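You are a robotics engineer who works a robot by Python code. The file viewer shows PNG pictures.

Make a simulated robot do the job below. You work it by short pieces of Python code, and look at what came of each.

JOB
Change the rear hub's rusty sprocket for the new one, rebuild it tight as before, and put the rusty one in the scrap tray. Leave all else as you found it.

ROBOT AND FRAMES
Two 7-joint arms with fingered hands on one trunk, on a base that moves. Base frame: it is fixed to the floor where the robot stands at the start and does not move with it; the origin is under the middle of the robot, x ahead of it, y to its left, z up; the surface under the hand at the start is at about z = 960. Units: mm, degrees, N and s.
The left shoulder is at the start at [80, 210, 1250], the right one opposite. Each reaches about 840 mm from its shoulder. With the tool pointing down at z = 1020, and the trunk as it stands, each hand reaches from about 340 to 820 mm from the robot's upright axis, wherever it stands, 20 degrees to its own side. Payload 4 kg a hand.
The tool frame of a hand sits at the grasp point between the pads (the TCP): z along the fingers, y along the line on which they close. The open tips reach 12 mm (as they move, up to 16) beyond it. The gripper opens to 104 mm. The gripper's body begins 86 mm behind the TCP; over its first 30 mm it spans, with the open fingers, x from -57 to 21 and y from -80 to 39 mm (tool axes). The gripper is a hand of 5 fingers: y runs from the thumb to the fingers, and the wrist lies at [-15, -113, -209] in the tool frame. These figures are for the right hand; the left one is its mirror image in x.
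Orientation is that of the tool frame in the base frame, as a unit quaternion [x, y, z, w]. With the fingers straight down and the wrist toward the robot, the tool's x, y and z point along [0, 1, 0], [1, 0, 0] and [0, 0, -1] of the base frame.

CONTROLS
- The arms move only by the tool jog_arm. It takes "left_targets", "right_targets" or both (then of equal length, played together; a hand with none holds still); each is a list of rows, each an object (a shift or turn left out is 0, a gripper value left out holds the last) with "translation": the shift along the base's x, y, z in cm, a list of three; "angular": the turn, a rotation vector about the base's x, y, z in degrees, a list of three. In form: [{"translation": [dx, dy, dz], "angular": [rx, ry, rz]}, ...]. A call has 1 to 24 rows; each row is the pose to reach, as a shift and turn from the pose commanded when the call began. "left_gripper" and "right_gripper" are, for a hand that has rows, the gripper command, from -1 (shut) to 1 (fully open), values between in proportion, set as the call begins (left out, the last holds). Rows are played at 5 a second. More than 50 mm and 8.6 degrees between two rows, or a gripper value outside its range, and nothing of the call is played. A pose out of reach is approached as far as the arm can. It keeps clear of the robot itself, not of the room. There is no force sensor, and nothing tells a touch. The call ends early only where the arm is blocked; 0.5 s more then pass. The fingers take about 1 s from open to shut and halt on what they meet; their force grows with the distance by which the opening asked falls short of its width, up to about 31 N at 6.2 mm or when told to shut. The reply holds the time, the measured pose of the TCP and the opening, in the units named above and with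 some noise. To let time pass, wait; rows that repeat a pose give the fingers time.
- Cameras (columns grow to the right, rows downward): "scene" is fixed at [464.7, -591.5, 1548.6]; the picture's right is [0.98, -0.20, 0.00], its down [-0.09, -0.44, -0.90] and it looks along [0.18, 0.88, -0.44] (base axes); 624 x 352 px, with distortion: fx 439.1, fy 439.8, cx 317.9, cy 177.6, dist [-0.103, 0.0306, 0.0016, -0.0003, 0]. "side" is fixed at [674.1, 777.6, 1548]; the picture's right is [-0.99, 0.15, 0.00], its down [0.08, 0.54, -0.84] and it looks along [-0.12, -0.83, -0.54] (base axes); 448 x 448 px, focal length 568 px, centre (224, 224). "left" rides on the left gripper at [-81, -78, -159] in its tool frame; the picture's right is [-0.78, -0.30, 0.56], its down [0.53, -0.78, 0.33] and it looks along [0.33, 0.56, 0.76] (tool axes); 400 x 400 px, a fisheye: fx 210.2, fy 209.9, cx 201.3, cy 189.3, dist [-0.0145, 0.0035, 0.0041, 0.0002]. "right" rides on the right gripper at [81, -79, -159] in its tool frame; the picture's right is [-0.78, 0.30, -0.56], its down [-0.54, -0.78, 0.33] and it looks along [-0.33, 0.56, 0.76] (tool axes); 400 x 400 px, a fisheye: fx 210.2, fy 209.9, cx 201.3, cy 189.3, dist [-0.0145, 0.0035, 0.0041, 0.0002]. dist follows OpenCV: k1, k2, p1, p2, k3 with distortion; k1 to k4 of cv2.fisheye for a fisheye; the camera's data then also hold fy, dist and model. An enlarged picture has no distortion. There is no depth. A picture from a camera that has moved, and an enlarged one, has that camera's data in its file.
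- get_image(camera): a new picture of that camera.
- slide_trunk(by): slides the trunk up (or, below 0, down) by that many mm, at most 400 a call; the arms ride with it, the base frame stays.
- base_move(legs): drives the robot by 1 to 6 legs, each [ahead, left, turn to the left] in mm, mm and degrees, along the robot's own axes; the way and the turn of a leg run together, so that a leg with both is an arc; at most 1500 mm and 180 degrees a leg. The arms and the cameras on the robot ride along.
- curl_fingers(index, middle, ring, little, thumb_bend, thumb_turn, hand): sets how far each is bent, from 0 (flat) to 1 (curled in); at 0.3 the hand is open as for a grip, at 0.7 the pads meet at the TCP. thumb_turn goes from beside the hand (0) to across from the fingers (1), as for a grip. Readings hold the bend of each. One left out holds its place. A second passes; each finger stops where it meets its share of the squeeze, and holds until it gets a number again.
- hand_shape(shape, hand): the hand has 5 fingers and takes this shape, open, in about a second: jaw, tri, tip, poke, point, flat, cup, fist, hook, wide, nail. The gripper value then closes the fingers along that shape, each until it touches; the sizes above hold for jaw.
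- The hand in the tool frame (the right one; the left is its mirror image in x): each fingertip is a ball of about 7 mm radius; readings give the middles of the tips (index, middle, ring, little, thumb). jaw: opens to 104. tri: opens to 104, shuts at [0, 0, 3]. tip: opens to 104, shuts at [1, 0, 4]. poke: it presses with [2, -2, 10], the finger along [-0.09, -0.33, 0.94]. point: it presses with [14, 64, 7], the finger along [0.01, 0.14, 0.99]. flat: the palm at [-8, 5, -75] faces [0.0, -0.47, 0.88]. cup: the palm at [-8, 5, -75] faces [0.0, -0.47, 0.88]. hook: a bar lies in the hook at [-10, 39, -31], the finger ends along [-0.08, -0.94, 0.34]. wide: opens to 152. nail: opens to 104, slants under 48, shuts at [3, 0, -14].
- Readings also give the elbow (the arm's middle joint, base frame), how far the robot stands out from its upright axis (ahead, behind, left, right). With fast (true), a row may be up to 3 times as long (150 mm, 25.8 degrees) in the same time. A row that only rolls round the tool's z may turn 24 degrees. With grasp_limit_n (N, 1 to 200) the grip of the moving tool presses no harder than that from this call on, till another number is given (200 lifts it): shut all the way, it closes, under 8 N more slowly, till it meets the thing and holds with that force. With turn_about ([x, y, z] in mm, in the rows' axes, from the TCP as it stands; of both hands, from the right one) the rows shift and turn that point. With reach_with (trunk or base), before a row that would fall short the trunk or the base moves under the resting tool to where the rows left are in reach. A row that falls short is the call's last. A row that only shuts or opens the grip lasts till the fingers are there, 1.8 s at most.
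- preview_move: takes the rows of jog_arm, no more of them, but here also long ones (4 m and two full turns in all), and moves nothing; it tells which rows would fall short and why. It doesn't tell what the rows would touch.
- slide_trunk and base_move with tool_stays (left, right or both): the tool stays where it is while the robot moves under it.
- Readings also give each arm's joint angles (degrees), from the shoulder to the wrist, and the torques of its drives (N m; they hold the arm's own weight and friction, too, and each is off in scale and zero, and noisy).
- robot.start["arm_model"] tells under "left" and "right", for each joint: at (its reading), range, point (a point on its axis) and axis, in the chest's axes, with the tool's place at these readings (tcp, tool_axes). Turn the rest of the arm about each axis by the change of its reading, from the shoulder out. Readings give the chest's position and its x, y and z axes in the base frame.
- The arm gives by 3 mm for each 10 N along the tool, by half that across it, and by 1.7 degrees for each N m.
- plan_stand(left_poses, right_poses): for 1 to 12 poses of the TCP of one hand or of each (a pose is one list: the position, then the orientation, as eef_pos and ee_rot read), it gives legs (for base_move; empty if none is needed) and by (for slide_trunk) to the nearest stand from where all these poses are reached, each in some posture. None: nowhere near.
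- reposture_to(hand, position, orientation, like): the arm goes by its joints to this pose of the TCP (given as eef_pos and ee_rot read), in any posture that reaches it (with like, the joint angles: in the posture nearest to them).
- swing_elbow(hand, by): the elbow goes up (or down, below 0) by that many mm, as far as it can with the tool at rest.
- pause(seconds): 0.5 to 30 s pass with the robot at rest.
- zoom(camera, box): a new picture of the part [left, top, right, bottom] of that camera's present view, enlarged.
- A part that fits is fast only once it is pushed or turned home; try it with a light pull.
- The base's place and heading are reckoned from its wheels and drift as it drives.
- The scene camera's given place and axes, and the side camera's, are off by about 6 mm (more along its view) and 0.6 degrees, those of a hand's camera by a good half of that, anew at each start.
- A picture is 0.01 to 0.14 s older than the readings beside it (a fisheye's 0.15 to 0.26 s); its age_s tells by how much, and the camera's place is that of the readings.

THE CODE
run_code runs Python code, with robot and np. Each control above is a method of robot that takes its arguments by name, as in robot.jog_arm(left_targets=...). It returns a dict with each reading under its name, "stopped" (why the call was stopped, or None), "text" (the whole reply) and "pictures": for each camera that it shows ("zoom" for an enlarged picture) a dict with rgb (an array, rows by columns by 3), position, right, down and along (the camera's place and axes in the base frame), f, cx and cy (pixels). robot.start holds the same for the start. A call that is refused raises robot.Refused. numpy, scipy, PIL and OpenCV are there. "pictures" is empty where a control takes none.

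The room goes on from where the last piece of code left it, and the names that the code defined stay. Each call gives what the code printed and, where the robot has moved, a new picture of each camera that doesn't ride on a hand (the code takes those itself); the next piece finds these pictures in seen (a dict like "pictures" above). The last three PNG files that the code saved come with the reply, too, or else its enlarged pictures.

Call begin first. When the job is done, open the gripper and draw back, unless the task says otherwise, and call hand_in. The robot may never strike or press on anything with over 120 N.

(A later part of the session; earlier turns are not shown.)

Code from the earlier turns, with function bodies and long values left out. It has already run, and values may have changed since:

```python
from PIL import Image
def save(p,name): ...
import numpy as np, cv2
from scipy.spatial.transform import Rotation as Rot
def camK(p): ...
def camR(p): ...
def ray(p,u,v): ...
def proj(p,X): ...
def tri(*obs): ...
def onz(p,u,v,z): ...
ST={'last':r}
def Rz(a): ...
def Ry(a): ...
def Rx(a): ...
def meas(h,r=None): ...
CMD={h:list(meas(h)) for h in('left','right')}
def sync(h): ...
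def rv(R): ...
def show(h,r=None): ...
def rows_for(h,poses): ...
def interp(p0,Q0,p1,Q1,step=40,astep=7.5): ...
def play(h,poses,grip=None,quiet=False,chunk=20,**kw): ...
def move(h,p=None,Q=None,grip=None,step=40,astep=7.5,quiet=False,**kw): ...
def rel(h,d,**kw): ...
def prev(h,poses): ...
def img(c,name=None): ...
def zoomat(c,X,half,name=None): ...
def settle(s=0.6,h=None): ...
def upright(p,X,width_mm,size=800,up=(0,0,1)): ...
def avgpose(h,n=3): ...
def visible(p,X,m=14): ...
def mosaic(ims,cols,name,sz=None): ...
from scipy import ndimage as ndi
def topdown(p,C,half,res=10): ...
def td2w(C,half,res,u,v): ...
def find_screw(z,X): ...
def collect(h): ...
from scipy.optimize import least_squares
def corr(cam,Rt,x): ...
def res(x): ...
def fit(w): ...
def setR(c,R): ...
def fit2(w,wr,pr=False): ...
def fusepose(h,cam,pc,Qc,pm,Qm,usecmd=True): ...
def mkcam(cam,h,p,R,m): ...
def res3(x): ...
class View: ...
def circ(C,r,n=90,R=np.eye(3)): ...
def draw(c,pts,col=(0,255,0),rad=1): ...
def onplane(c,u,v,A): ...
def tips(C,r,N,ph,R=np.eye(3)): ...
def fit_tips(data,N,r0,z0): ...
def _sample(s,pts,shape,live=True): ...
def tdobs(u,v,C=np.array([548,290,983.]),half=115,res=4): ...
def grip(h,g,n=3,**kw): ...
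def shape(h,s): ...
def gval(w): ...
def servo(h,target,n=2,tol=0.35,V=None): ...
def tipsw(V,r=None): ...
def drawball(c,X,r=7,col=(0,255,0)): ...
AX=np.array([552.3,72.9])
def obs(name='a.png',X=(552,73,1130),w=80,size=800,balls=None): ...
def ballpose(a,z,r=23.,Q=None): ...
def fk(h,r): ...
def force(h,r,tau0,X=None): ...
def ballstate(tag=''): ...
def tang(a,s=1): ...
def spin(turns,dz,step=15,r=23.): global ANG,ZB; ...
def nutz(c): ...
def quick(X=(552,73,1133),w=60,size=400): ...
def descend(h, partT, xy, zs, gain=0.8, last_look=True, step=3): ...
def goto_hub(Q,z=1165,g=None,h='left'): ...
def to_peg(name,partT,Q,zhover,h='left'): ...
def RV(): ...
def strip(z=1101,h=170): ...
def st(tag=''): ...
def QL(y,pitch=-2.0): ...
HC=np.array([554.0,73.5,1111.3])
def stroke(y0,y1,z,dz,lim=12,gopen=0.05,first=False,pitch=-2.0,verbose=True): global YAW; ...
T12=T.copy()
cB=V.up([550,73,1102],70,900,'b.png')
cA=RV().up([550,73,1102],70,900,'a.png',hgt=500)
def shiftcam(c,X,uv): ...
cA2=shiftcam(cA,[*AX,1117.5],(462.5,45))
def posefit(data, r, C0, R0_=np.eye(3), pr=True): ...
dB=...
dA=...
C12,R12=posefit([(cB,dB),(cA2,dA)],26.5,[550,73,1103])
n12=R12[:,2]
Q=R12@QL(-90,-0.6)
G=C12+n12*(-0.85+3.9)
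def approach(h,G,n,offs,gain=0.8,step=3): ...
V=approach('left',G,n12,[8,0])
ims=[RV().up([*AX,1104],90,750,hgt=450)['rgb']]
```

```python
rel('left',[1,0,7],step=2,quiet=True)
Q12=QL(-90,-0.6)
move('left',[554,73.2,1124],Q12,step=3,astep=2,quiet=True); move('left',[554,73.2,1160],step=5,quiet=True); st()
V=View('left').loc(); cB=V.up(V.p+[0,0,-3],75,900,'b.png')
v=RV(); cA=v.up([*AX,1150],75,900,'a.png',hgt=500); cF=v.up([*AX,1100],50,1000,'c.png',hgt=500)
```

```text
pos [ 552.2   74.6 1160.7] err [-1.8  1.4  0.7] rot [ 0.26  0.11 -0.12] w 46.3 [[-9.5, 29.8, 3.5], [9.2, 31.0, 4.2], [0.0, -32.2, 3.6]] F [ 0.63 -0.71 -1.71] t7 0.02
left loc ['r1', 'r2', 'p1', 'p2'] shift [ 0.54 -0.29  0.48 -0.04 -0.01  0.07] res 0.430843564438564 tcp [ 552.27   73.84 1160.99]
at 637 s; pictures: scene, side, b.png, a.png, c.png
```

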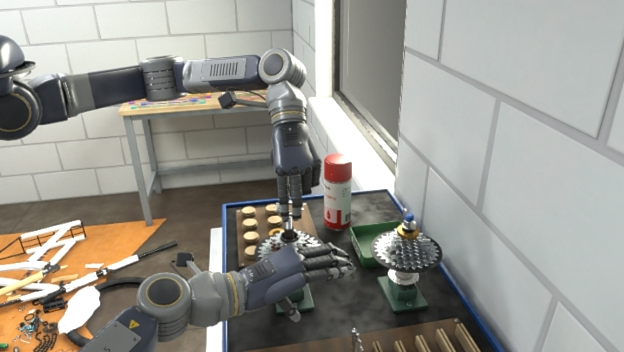

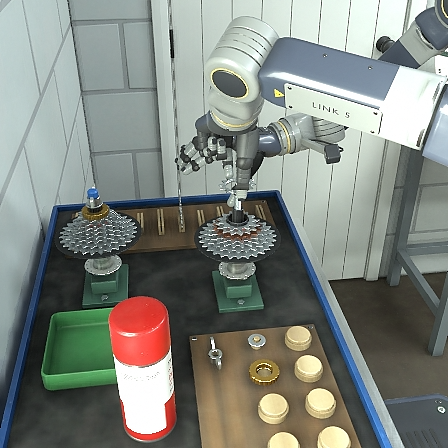

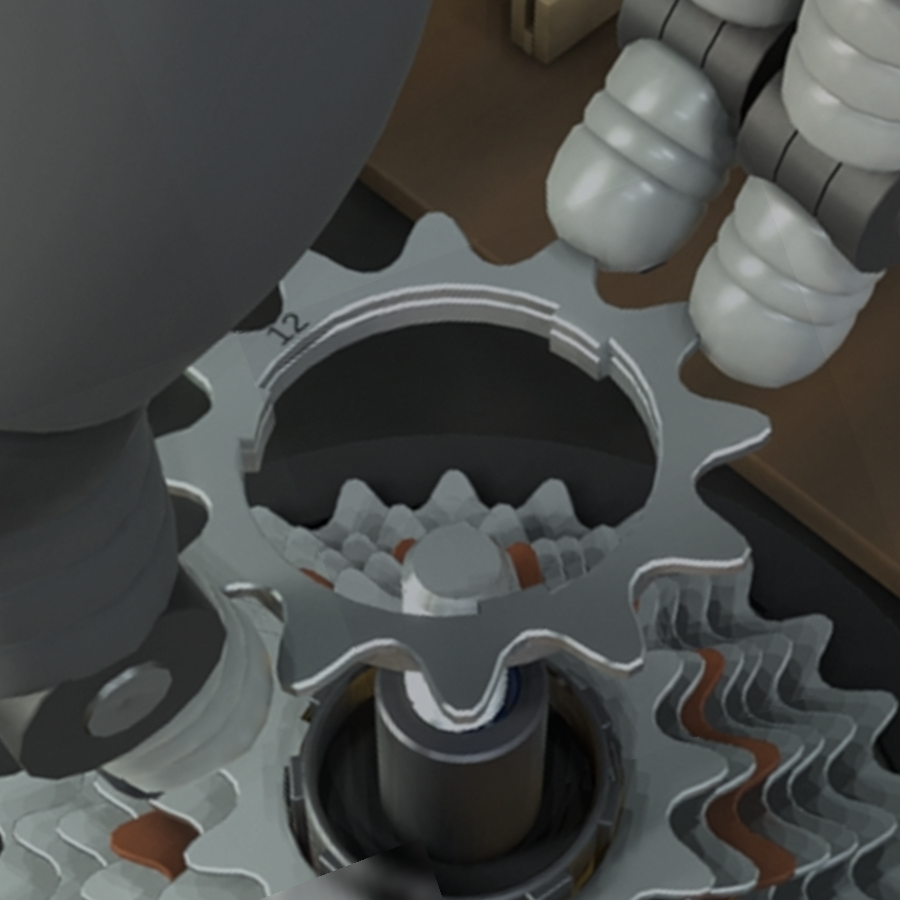

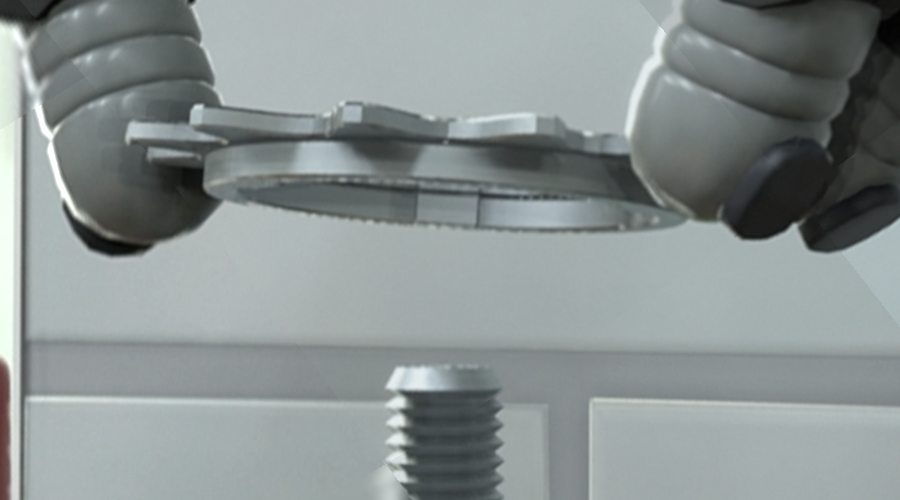

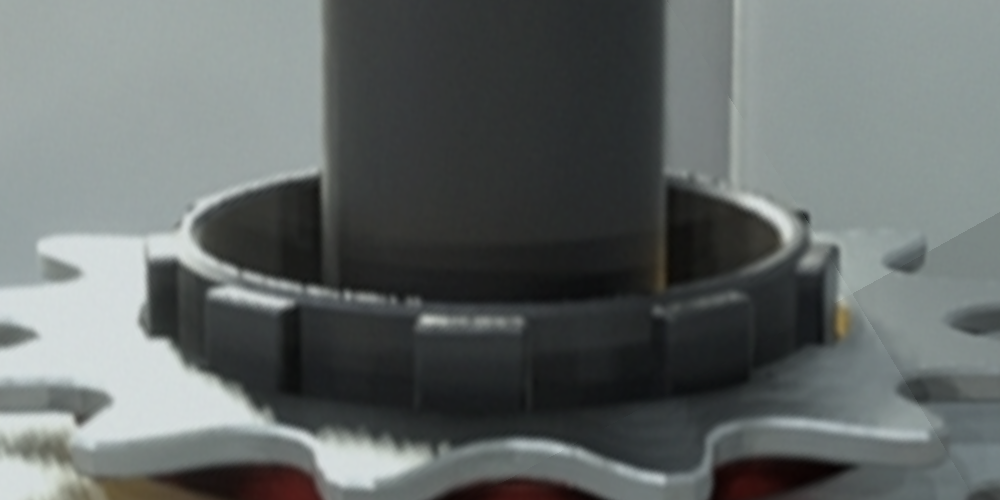

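```python
dB=[(-45,437,214),(-135,767,425),(-165,747,552),(165,637,660),(135,466,712),(105,297,684)]
Ch,Rh=posefit([(cB,dB)],26.5,V.p+[0,0,-3],Rz(0))
def polar(c,C,R,r0=14,r1=30,res=20,a0=-180,a1=180,ares=4):
    rr=np.arange(r1,r0,-1/res); aa=np.radians(np.arange(a0,a1,1/ares)); A_,R_=np.meshgrid(aa,rr)
    pts=C+np.c_[(R_*np.cos(A_)).ravel(),(R_*np.sin(A_)).ravel(),np.zeros(A_.size)]@R.T
    m=proj(c,pts).reshape(*A_.shape,2).astype(np.float32); return cv2.remap(c['rgb'],m[...,0],m[...,1],cv2.INTER_CUBIC)
im=polar(cB,Ch,Rh); 
for r_ in range(15,30): cv2.line(im,(0,(30-r_)*20),(8,(30-r_)*20),(255,255,0)); cv2.putText(im,str(r_),(10,(30-r_)*20+4),0,0.35,(255,255,0))
Image.fromarray(im).save('a.png')
ct={'rgb':T12,'position':np.array([*AX,1101.1+1e5]),'right':np.array([0,-1.,0]),'down':np.array([-1.,0,0]),'along':np.array([0,0,-1.]),'f':14e5,'cx':452,'cy':449}
im=polar(ct,np.array([*AX,1101.1]),np.eye(3)); Image.fromarray(im).save('b.png')
im=polar(ct,np.array([*AX,1101.1]),np.eye(3),res=50,a0=150,a1=240,ares=15); Image.fromarray(im).save('c.png')
```

```text
centre [ 552.86   73.05 1157.73] rot [1.08 4.08 2.09] rms px 1.42
at 637 s; pictures: a.png, b.png, c.png
```

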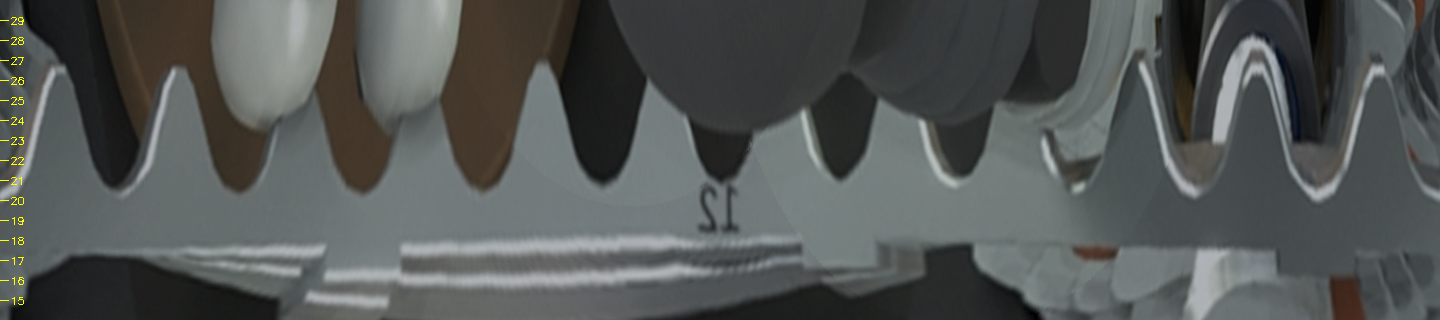

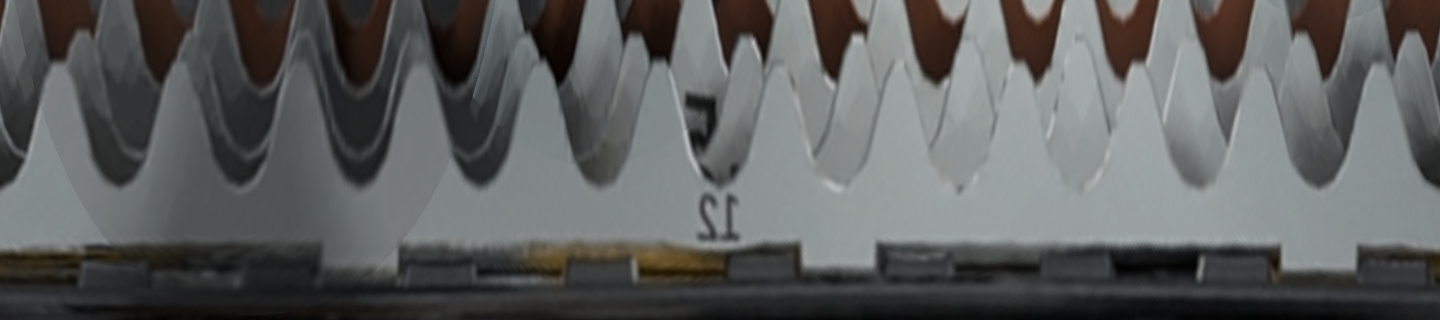

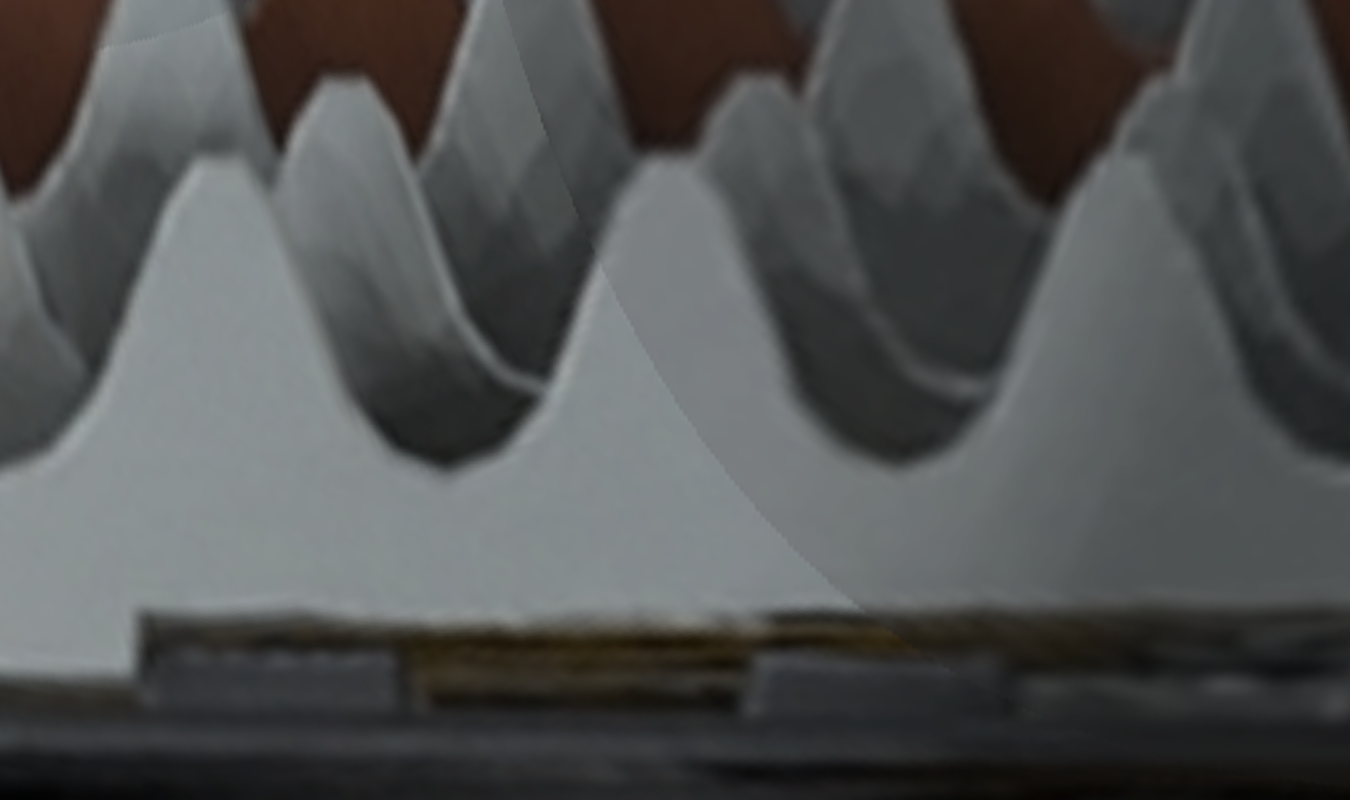

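```python
TH=1.75
def rtip(N): return 12.7/(2*np.sin(np.pi/N))+2.37
PU=np.array([0,0.056,0.127,0.205,0.28,0.38,0.5]); PD=np.array([0,0,1.2,3.1,4.8,5.95,6.3])
def contour(N,ds=0.7):
    # local frame: tab 0 at -90 deg, label at 0 deg, top face z=0
    pts=[];nrm=[];kind=[]
    u=np.r_[-PU[:0:-1],PU]; d=np.r_[PD[:0:-1],PD]
    for k in range(N):
        a=np.radians(-90+(k+0.5+u)*360/N); r=rtip(N)-d; P_=np.c_[r*np.cos(a),r*np.sin(a)]
        for i in range(len(P_)-1):
            e=P_[i+1]-P_[i]; L=np.linalg.norm(e); m=max(1,int(round(L/ds)))
            for j in range(m): pts.append(P_[i]+e*(j+.5)/m); nrm.append([e[1]/L,-e[0]/L]); kind.append(0)
    for a in np.arange(0,360,2.5):
        da=abs((a+90+60)%120-60)
        if 7.5<da<12: continue
        r=16.55 if da<=7.5 else 17.75; t=np.radians(a); pts.append([r*np.cos(t),r*np.sin(t)]); nrm.append([-np.cos(t),-np.sin(t)]); kind.append(1)
    return np.array(pts),np.array(nrm),np.array(kind)
def bil(im,uv):
    return np.stack([ndi.map_coordinates(im[...,k],[uv[...,1],uv[...,0]],order=1,mode='nearest') for k in range(3)],-1)
def edgefit(c,N,C,R,balls=(),ranges=(1.6,1.2,0.8,0.5,0.35,0.35),free=(1,1,1,1,1,1),prior=(3,3,3,5,5,5),bore=True,borez=None,name=None,pr=True,maskfn=None):
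    P2,N2,K=contour(N); im=cv2.GaussianBlur(c['rgb'].astype(np.float32),(0,0),1.2); H,W=im.shape[:2]
    if not bore: P2,N2,K=P2[K==0],N2[K==0],K[K==0]
    C=np.array(C,float); C_0=C.copy(); R_0=R.copy(); x=np.zeros(6); free=np.array(free,bool)
    def pose(x): return C_0+x[:3],Rot.from_rotvec(np.radians(x[3:])).as_matrix()@R_0
    for rg in ranges:
        C,R=pose(x); o=(c['position']-C)@R; face=((o[:2]-P2)*N2).sum(1)/np.linalg.norm(o)
        L=np.c_[P2,np.where(face>0,-np.where(K==1,borez or TH,TH),0)]; T3=np.c_[-N2[:,1],N2[:,0],0*face]
        X=C+L@R.T; uv=proj(c,X); t2=proj(c,X+0.1*T3@R.T)-uv; n2=np.c_[t2[:,1],-t2[:,0]]; n2/=np.linalg.norm(n2,axis=1)[:,None]
        ok=(uv>8).all(1)&(uv<[W-8,H-8]).all(1)
        for B,rb in balls:
            a=B-c['position']; dB_=np.linalg.norm(a); v=X-c['position']; v/=np.linalg.norm(v,axis=1)[:,None]
            ok&=np.linalg.norm(np.cross(v,a),axis=1)>rb
        if maskfn is not None: ok&=maskfn(uv,X)
        ppm=c['f']/np.linalg.norm(o); s_=np.arange(-rg*ppm,rg*ppm+.01,0.5)
        pr_=bil(im,uv[:,None]+s_[None,:,None]*n2[:,None]); g=np.linalg.norm(np.gradient(pr_,axis=1),axis=2)/np.sqrt(pr_.mean(2)+20)
        j=np.argmax(g*np.exp(-(s_/(rg*ppm))**2*0.7),1); gm=g[np.arange(len(j)),j]; ok&=(j>0)&(j<len(s_)-1)&(gm>0.12)
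        tgt=uv+s_[j][:,None]*n2; w=np.minimum(gm,0.5)/0.5
        def f(y):
            xx=x.copy(); xx[free]=y; C,R=pose(xx); return np.r_[(((proj(c,C+L[ok]@R.T)-tgt[ok])*n2[ok]).sum(1)/ppm*w[ok]),0.3*xx[free]/np.array(prior)[free]]
        q=least_squares(f,x[free],loss='cauchy',f_scale=max(0.08,rg/5)); x[free]=q.x
    C,R=pose(x); rs=np.abs(q.fun[:ok.sum()]/w[ok])
    if pr: print('fit N',N,'C',C,'rot',rv(R),'n',ok.sum(),'inl',(rs<0.15).sum(),'med',np.median(rs).round(3))
    if name:
        d=dict(c); d['rgb']=c['rgb'].copy(); X=C+L@R.T; draw(d,X[ok][rs<0.15]); draw(d,X[ok][rs>=0.15],(255,0,0)); draw(d,X[~ok],(0,120,255)); save(d,name)
    return C,R
def handballs(V):
    T=tipsw(V); B=[(T[0],8.5),(T[1],8.5),(T[4],9.5)]
    sx=-1 if V.h=='right' else 1
    for p_,r_ in [((0,-8,-12),12),((0,-14,-26),13),((0,-19,-40),14)]: B.append((T[4]+V.R@np.array(p_),r_))
    return B
held12=(V.R.T@(Ch-V.p),V.R.T@Rh)
C_,R_=edgefit(cB,12,Ch,Rh,balls=handballs(V),borez=4.65,name='a.png')
move('left',[554,73.2,1190],step=15,quiet=True); move('left',[560,300,1190],QL(-45,-0.6),step=25,astep=5,quiet=True); move('left',[551,381,1060],step=20,quiet=True)
V=View('left').loc(); c=V.up(V.p+[0,0,-3],75,900)
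C_,R_=edgefit(c,12,V.p+V.R@held12[0],V.R@held12[1],balls=handballs(V),borez=4.65,name='b.png')
print(held12[0],V.R.T@(C_-V.p),rv(V.R.T@R_@held12[1].T))
```

```text
fit N 12 C [ 554.3    72.17 1156.19] rot [2.12 5.25 1.96] n 354 inl 265 med 0.093
left loc ['p1', 'p2', 'p3'] shift [-0.17  0.59 -0.11  0.02 -0.   -0.01] res 0.5260213881626732 tcp [ 549.05  381.04 1059.42]
fit N 12 C [ 553.25  380.37 1049.94] rot [ 3.52 -2.95 48.19] n 55 inl 30 med 0.129
[0.59 0.76 3.27] [2.51 3.33 9.52] [ 1.33  8.05 -0.92]
at 644 s; pictures: scene, side, a.png, b.png
```

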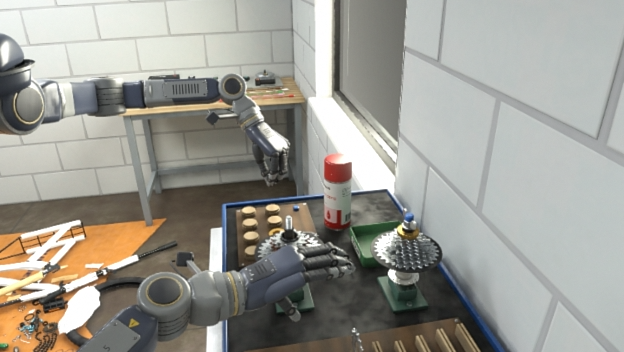

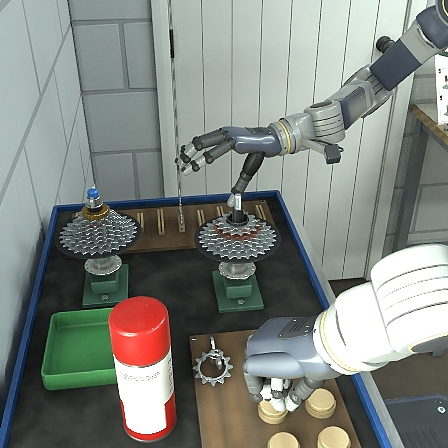

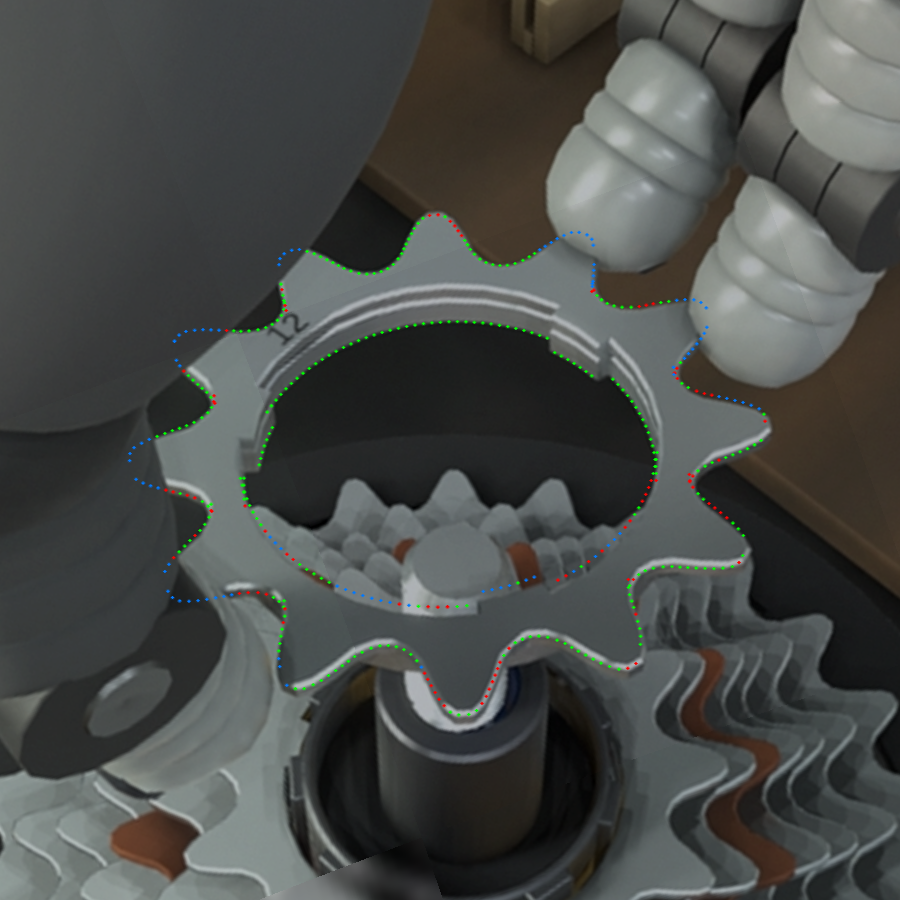

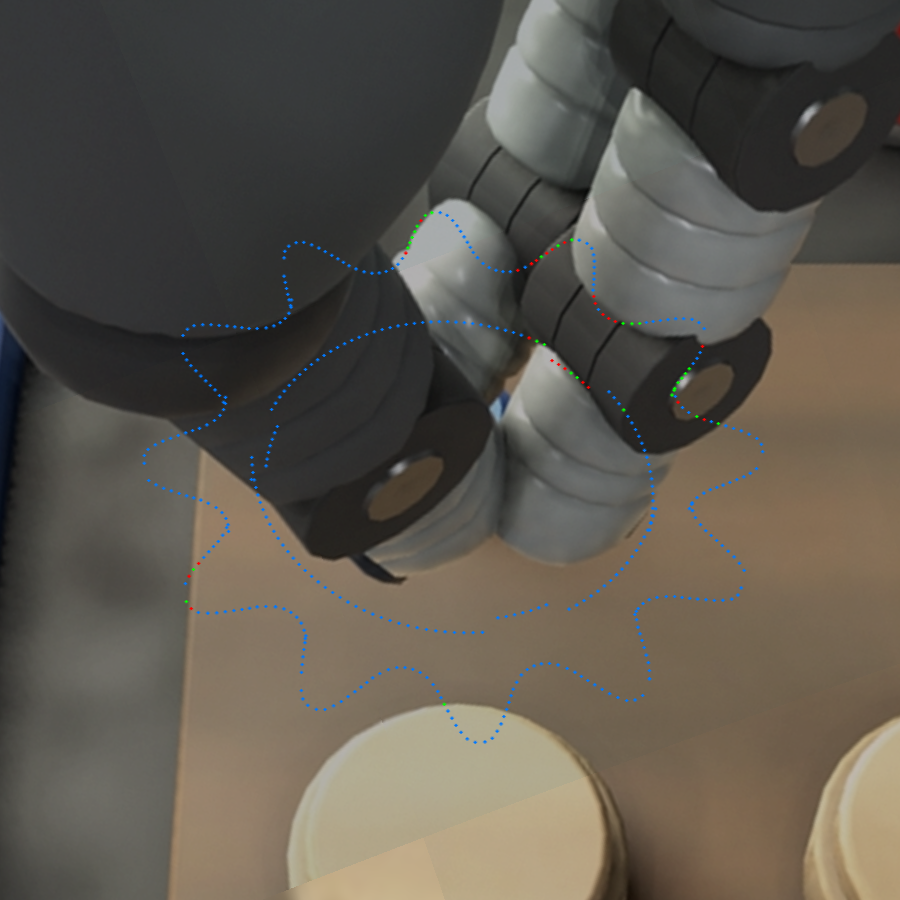

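```python
grip('left',-0.3,2)
move('left',[560,360,1120],step=20,quiet=True); move('left',[600,330,1170],QL(-10,0),step=20,quiet=True)
z=robot.zoom(camera='side',box=[180,325,300,420])['pictures']['zoom']; save(z,'b.png')
move('left',[585,290,1070],QL(-10,0),step=20,quiet=True)
V=View('left').loc(); cB=V.up([600,228,975],110,1000,'a.png'); save(V.raw,'c.png')
```

```text
left loc ['p1', 'p2', 'p3'] shift [ 0.75  0.21  0.44 -0.01 -0.03  0.03] res 0.37922033516922937 tcp [ 583.88  289.61 1070.88]
at 651 s; pictures: scene, side, b.png, a.png, c.png
```

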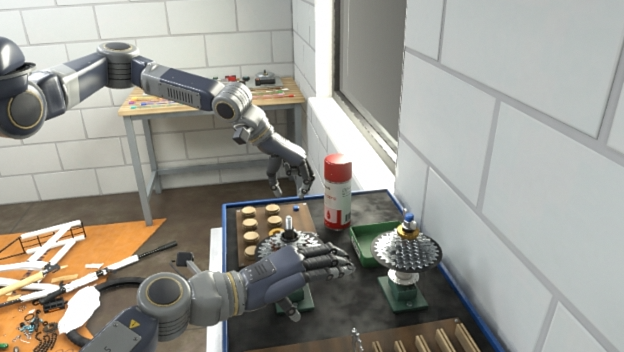

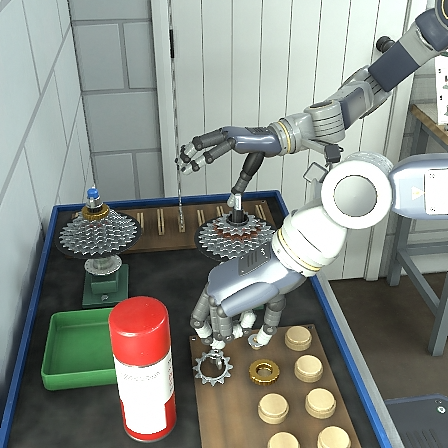

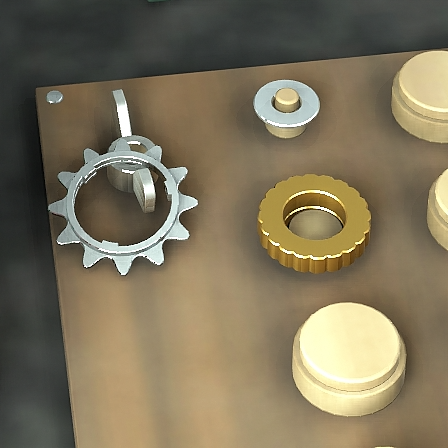

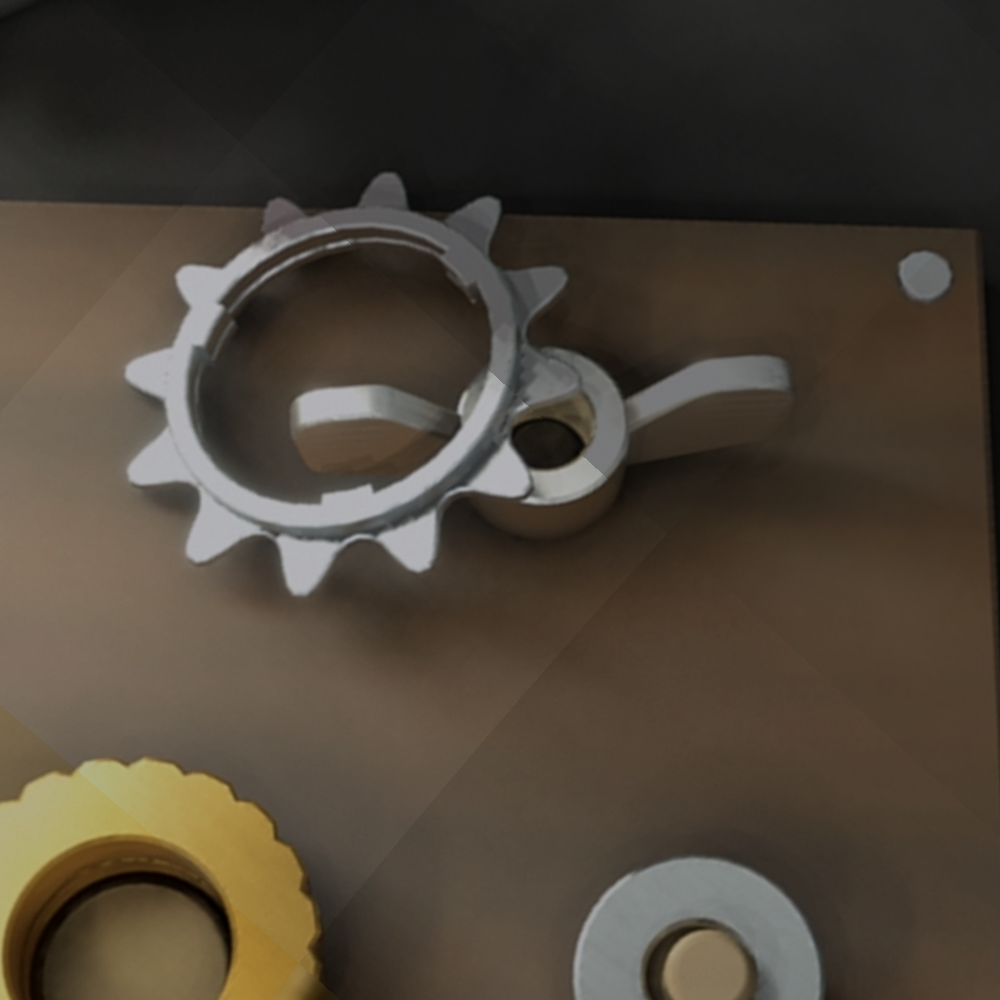

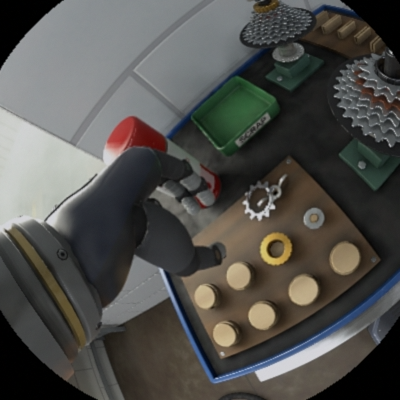

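```python
cDrop=cB; VDrop=V
move('left',[585,290,1190],step=25,quiet=True); move('left',[560,110,1190],QL(-55,0),quiet=True); move('left',[560,110,1160],step=15,quiet=True)
shape('left','nail'); ims=[]
for w in(70,60,54,48):
    grip('left',gval(w),6,grasp_limit_n=5); r=ST['last']; print(w,r['left_width'],r['left_fingertips'],r['left_bend'])
    p,R=meas('left'); c=RV().up(p+[0,0,15],110,770,hgt=490)
    for X in (p+np.array(r['left_fingertips'])@R.T)[[0,1,4]]: drawball(c,X)
    ims.append(c['rgb'])
mosaic(ims,2,'a.png')
```

```text
70 70.8 [[-0.6, 42.4, 3.2], [9.1, -4.4, -47.7], [24.9, -6.8, -56.8], [36.5, -7.4, -62.1], [1.1, -42.6, 2.1]] [0.43, 0.93, 0.95, 0.96, 0.44, 1.0]
60 60.0 [[0.0, 36.8, -4.5], [9.1, -4.4, -47.7], [25.0, -7.4, -55.0], [36.5, -7.4, -62.1], [0.2, -37.2, -6.1]] [0.51, 0.93, 0.95, 0.96, 0.38, 1.0]
54 54.4 [[0.0, 34.3, -8.4], [9.1, -4.4, -47.7], [25.0, -7.4, -55.0], [36.4, -8.1, -62.1], [0.5, -34.5, -9.9]] [0.55, 0.93, 0.95, 0.96, 0.38, 1.0]
48 47.4 [[-0.8, 31.0, -14.1], [9.1, -4.4, -47.7], [25.1, -7.2, -56.2], [36.4, -8.1, -62.1], [-1.0, -30.9, -13.9]] [0.6, 0.93, 0.95, 0.96, 0.39, 1.0]
at 663 s; pictures: scene, side, a.png
```

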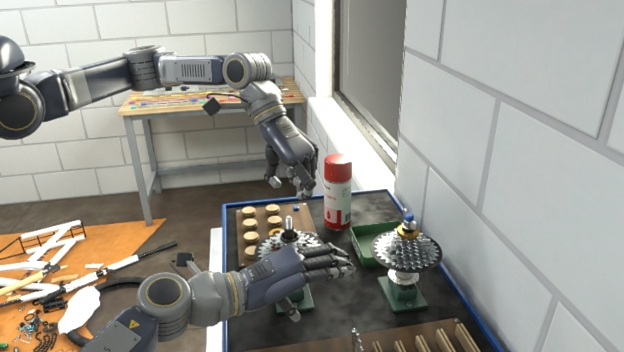

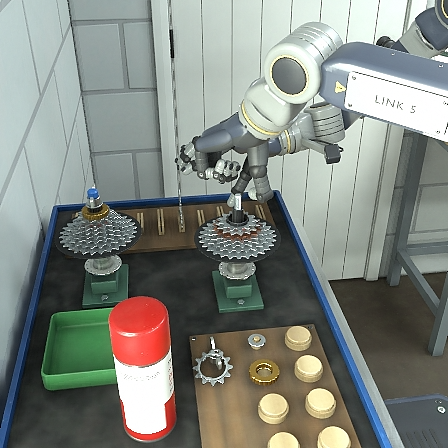

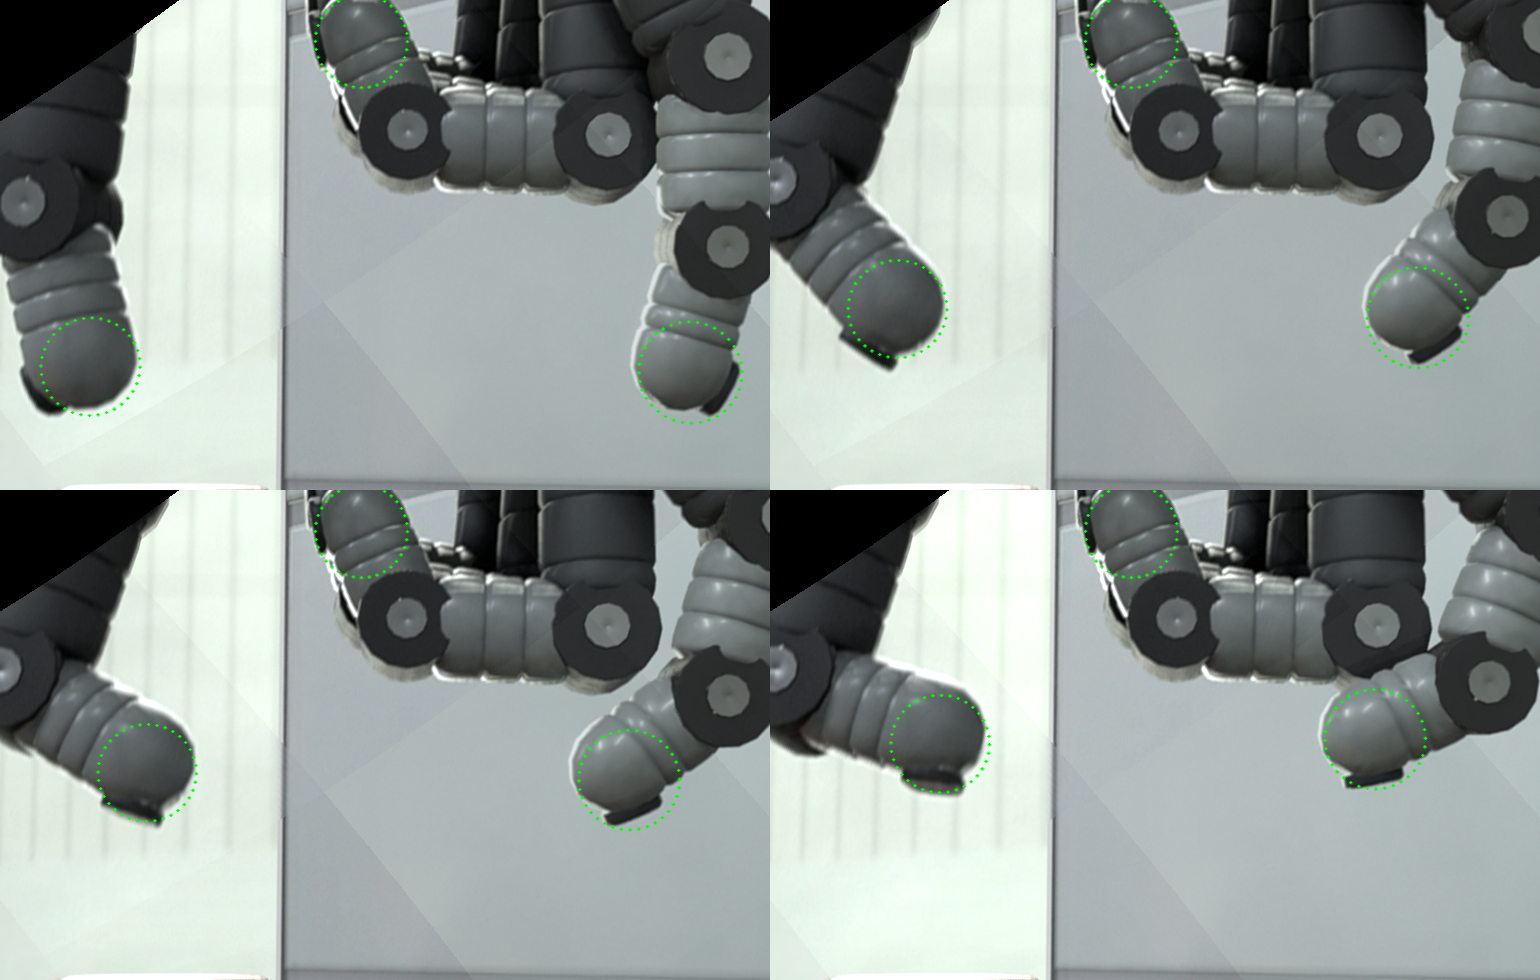

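```python
move('left',[560,110,1190],step=15,quiet=True); shape('left','tri'); 
r=robot.swing_elbow(hand='left',by=-60); ST['last']=r
Q=QL(-6.9,-0.6); goto_hub(Q,1135,g=gval(68))
UP=np.array([0,0,1.])
V=approach('left',np.array([*AX,1098.3]),UP,[14,5,0],step=4)
tau0=np.array(ST['last']['left_joint torques'])
def rtips(V,z0):
    T=tipsw(V)[[0,1,4]]-[*AX,z0]; print('  tips r',np.hypot(T[:,0],T[:,1]),'ang',np.degrees(np.arctan2(T[:,1],T[:,0])),'dz',T[:,2])
rtips(V,1095.65)
grip('left',gval(61),3,grasp_limit_n=3); st(); grip('left',gval(50),8,grasp_limit_n=3); st()
V=View('left').loc(); rtips(V,1095.65)
cB=V.up([*AX,1096],100,900,'b.png'); c=RV().up([*AX,1097],100,900,'a.png',hgt=500)
```

```text
at [ 551.12   73.46 1134.89] n 4 lat [ 1.18 -0.56  0.  ] ax -22.59
 at [ 553.11   72.85 1112.38] n 4 lat [-0.81  0.05  0.  ] ax -9.08
 at [ 552.9    72.76 1103.51] n 4 lat [-0.6   0.14  0.  ] ax -5.21
 end [ 552.84   72.34 1097.92] off [ 0.54 -0.56 -0.38] cmd-true [1.28 0.76 0.2 ]
  tips r [42.3  41.31 41.34] ang [-19.83   4.47 174.52] dz [-1.21 -0.94 -2.76]
 pos [ 552.9   73.7 1097.9] err [-1.22  0.6  -0.22] rot [-0.06 -0.29 -0.16] w 56.7 [[-9.2, 33.5, 4.9], [9.5, 33.6, 4.4], [-0.1, -38.0, 3.1]] F [ 0.44 -0.    0.32] t7 -0.02
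 pos [ 553.4   71.8 1098.6] err [-0.72 -1.3   0.48] rot [-0.06 -0.29 -0.16] w 53.6 [[-9.1, 32.6, 3.9], [9.2, 31.9, 4.4], [-0.7, -37.4, 3.0]] F [ 0.08 -0.02  2.67] t7 -0.04
left loc ['r1', 'r3', 'p2', 'p3'] shift [ 0.2  -0.46  0.78 -0.03 -0.06 -0.05] res 0.9774189388825696 tcp [ 552.9    72.27 1099.21]
  tips r [34.7  33.77 34.67] ang [-23.28   7.7  173.61] dz [ 0.2  -0.34 -0.11]
at 680 s; pictures: scene, side, b.png, a.png
```

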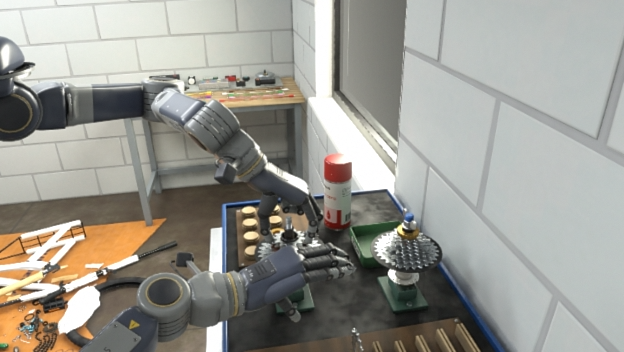

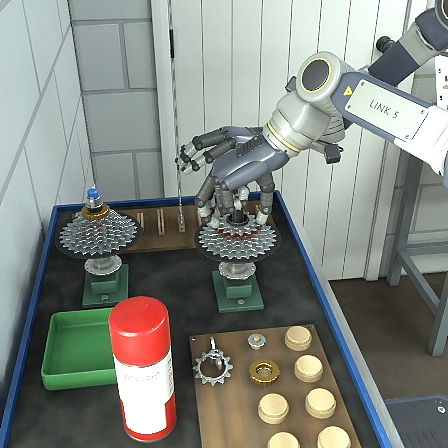

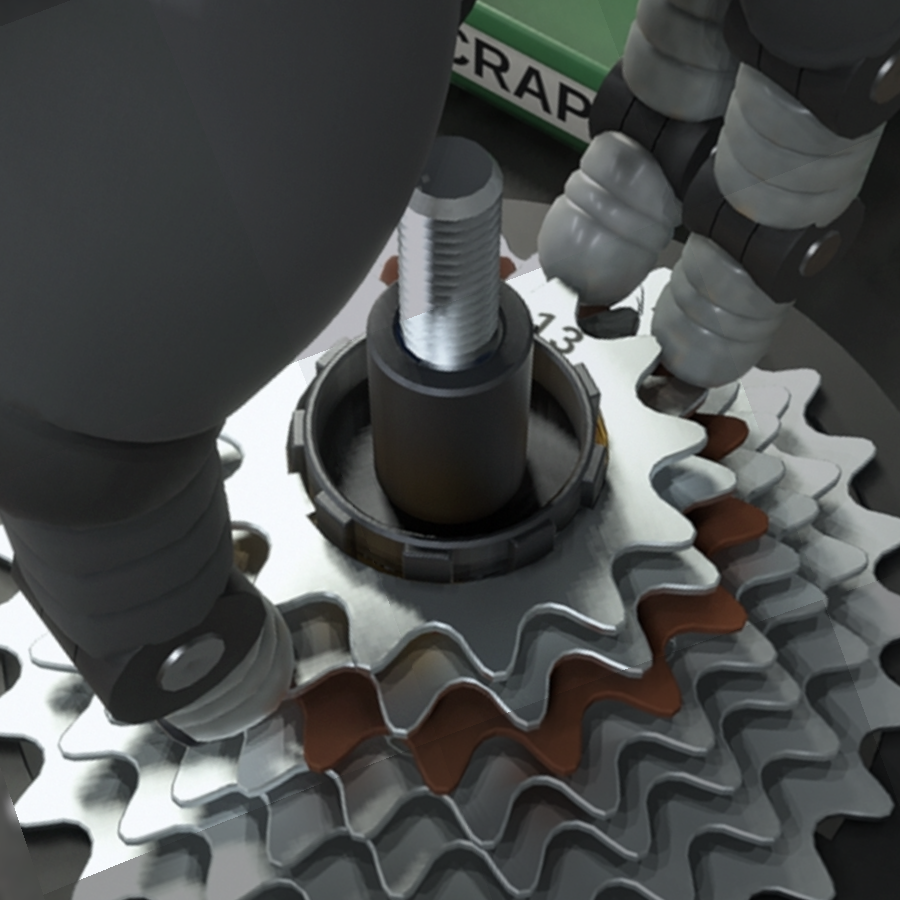

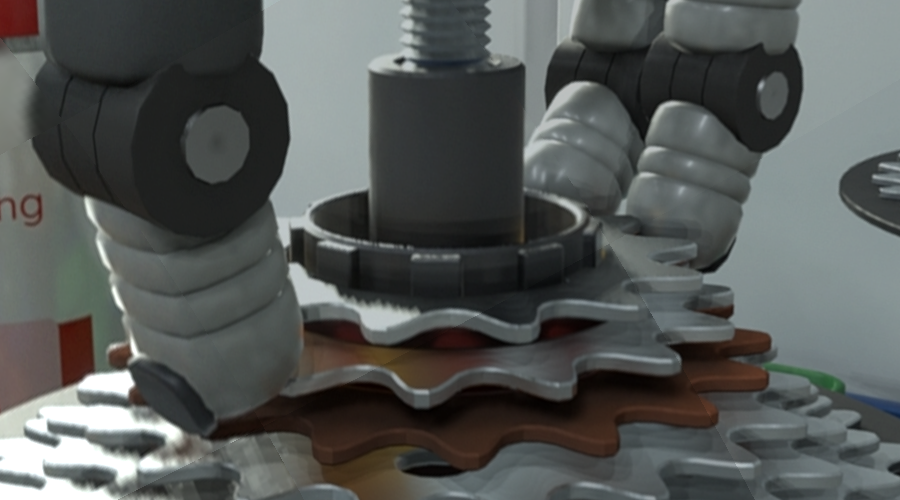

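```python
ims=[]
def snapR(z=1102,w=100,hg=300): 
    c=RV().up([*AX,z],w,750,hgt=hg); cv2.putText(c['rgb'],'t=%.1f'%ST['last']['t'],(5,20),0,0.6,(255,255,0),2); return c['rgb']
for k in range(3):
    rel('left',[0,0,3],step=1.5,quiet=True); st(k); ims.append(snapR())
for k in range(5):
    settle(3); st('hold'); ims.append(snapR())
    if ST['last']['left_width']<50.7: break
mosaic(ims,2,'a.png')
```

```text
0 pos [ 551.9   71.8 1100.3] err [-2.22 -1.3  -0.82] rot [-0.03  0.2  -0.16] w 49.7 [[-7.5, 31.1, 4.0], [9.0, 31.1, 3.8], [-0.1, -34.1, 3.6]] F [ 2.19 -0.54 -0.45] t7 -0.1
1 pos [ 552.2   71.8 1105. ] err [-1.92 -1.3   0.88] rot [ 0.05  0.27 -0.32] w 49.3 [[-8.8, 31.3, 3.9], [9.0, 31.1, 3.8], [-0.1, -34.1, 3.6]] F [ 3.31 -1.07 -1.96] t7 -0.08
2 pos [ 551.3   71.9 1107.2] err [-2.82 -1.2   0.08] rot [ 0.05  0.27 -0.32] w 50.4 [[-9.5, 32.4, 4.0], [8.9, 33.8, 3.7], [-0.1, -34.1, 3.6]] F [ 1.5  -0.54 -1.64] t7 0.04
hold pos [ 551.3   71.4 1107.5] err [-2.82 -1.7   0.38] rot [ 0.04  0.11 -0.16] w 50.6 [[-9.5, 32.4, 4.0], [8.7, 32.4, 3.8], [0.8, -33.6, 3.5]] F [ 2.16 -0.01 -0.76] t7 -0.02
at 686 s; pictures: scene, side, a.png
```

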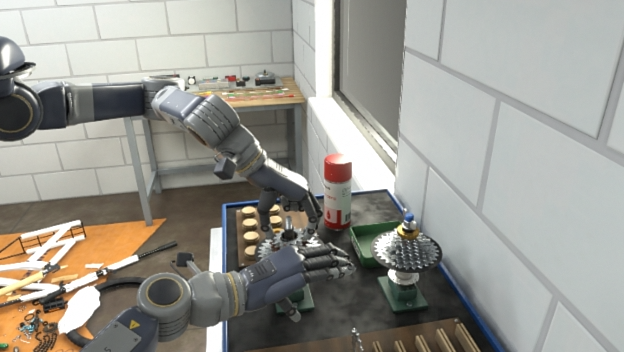

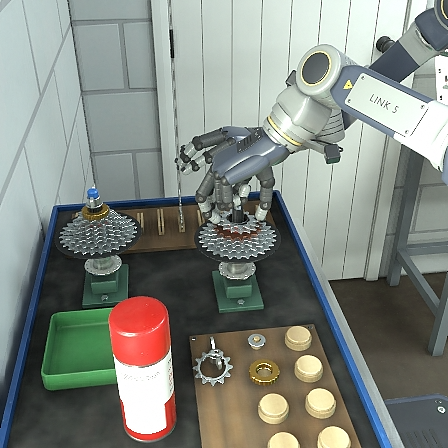

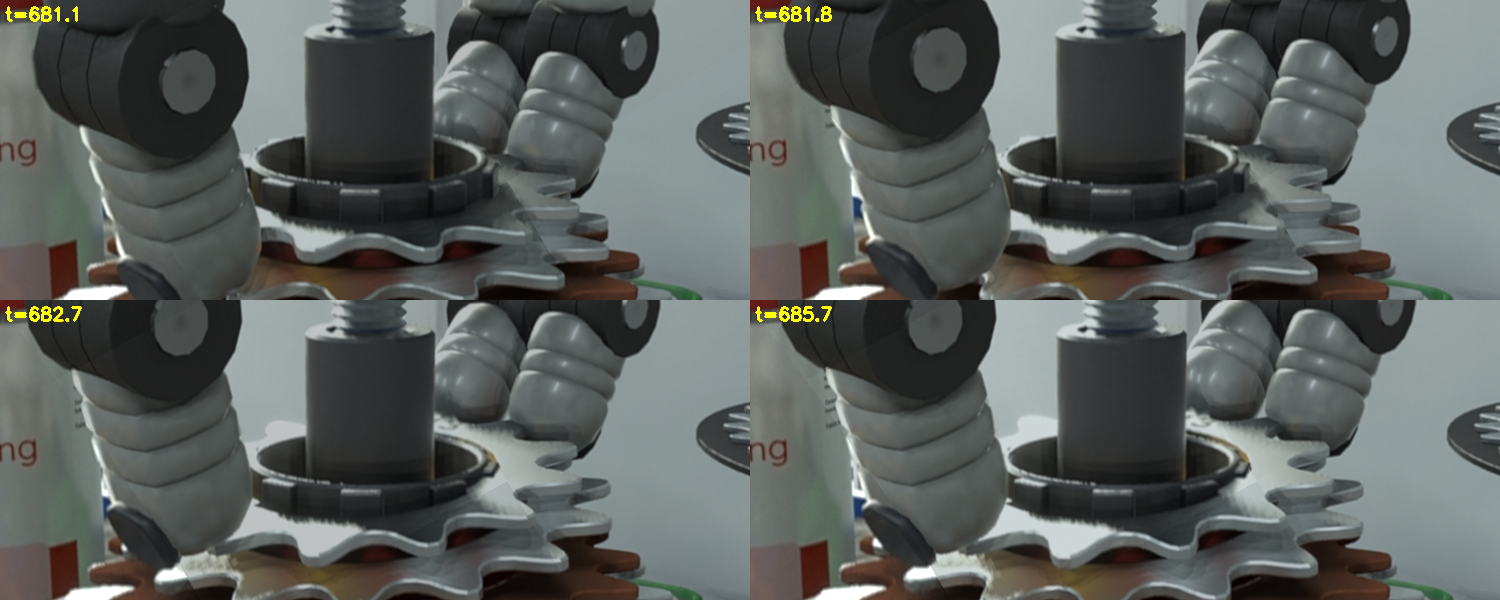

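```python
grip('left',gval(64),4); ims=[snapR()]
def probe(yaw,z,lim=2):
    move('left',[HC[0],HC[1],max(CMD['left'][0][2],z)+3],QL(yaw,-0.6),quiet=True); move('left',[HC[0],HC[1],z],step=2,quiet=True)
    grip('left',gval(44),10,grasp_limit_n=lim); r=ST['last']; V=View('left').loc(False)
    print(yaw,z,'w',r['left_width'],'tcp',V.p); rtips(V,1095.65); ims.append(snapR()); grip('left',gval(64),4)
HC=np.array([553.9,73.3,0])
probe(-6.9,1101.8); probe(7,1101.8); probe(-6.9,1099.5); probe(7,1099.5)
ims.append(snapR()); mosaic(ims,2,'a.png')
```

```text
-6.9 1101.8 w 50.6 tcp [ 552.03   72.7  1102.34]
  tips r [33.12 33.43 34.71] ang [-24.03   9.15 172.92] dz [3.08 3.17 3.28]
7 1101.8 w 51.0 tcp [ 552.35   71.74 1102.04]
  tips r [33.65 33.91 34.79] ang [ -10.38   21.25 -171.07] dz [2.84 2.   3.15]
-6.9 1099.5 w 54.2 tcp [ 552.52   73.07 1100.34]
  tips r [33.78 34.19 37.65] ang [-21.56   9.32 172.93] dz [0.51 1.1  0.9 ]
7 1099.5 w 53.6 tcp [ 552.02   72.57 1100.76]
  tips r [33.87 34.35 34.59] ang [  -7.26   21.25 -172.29] dz [1.81 2.44 1.99]
at 712 s; pictures: scene, side, a.png
```

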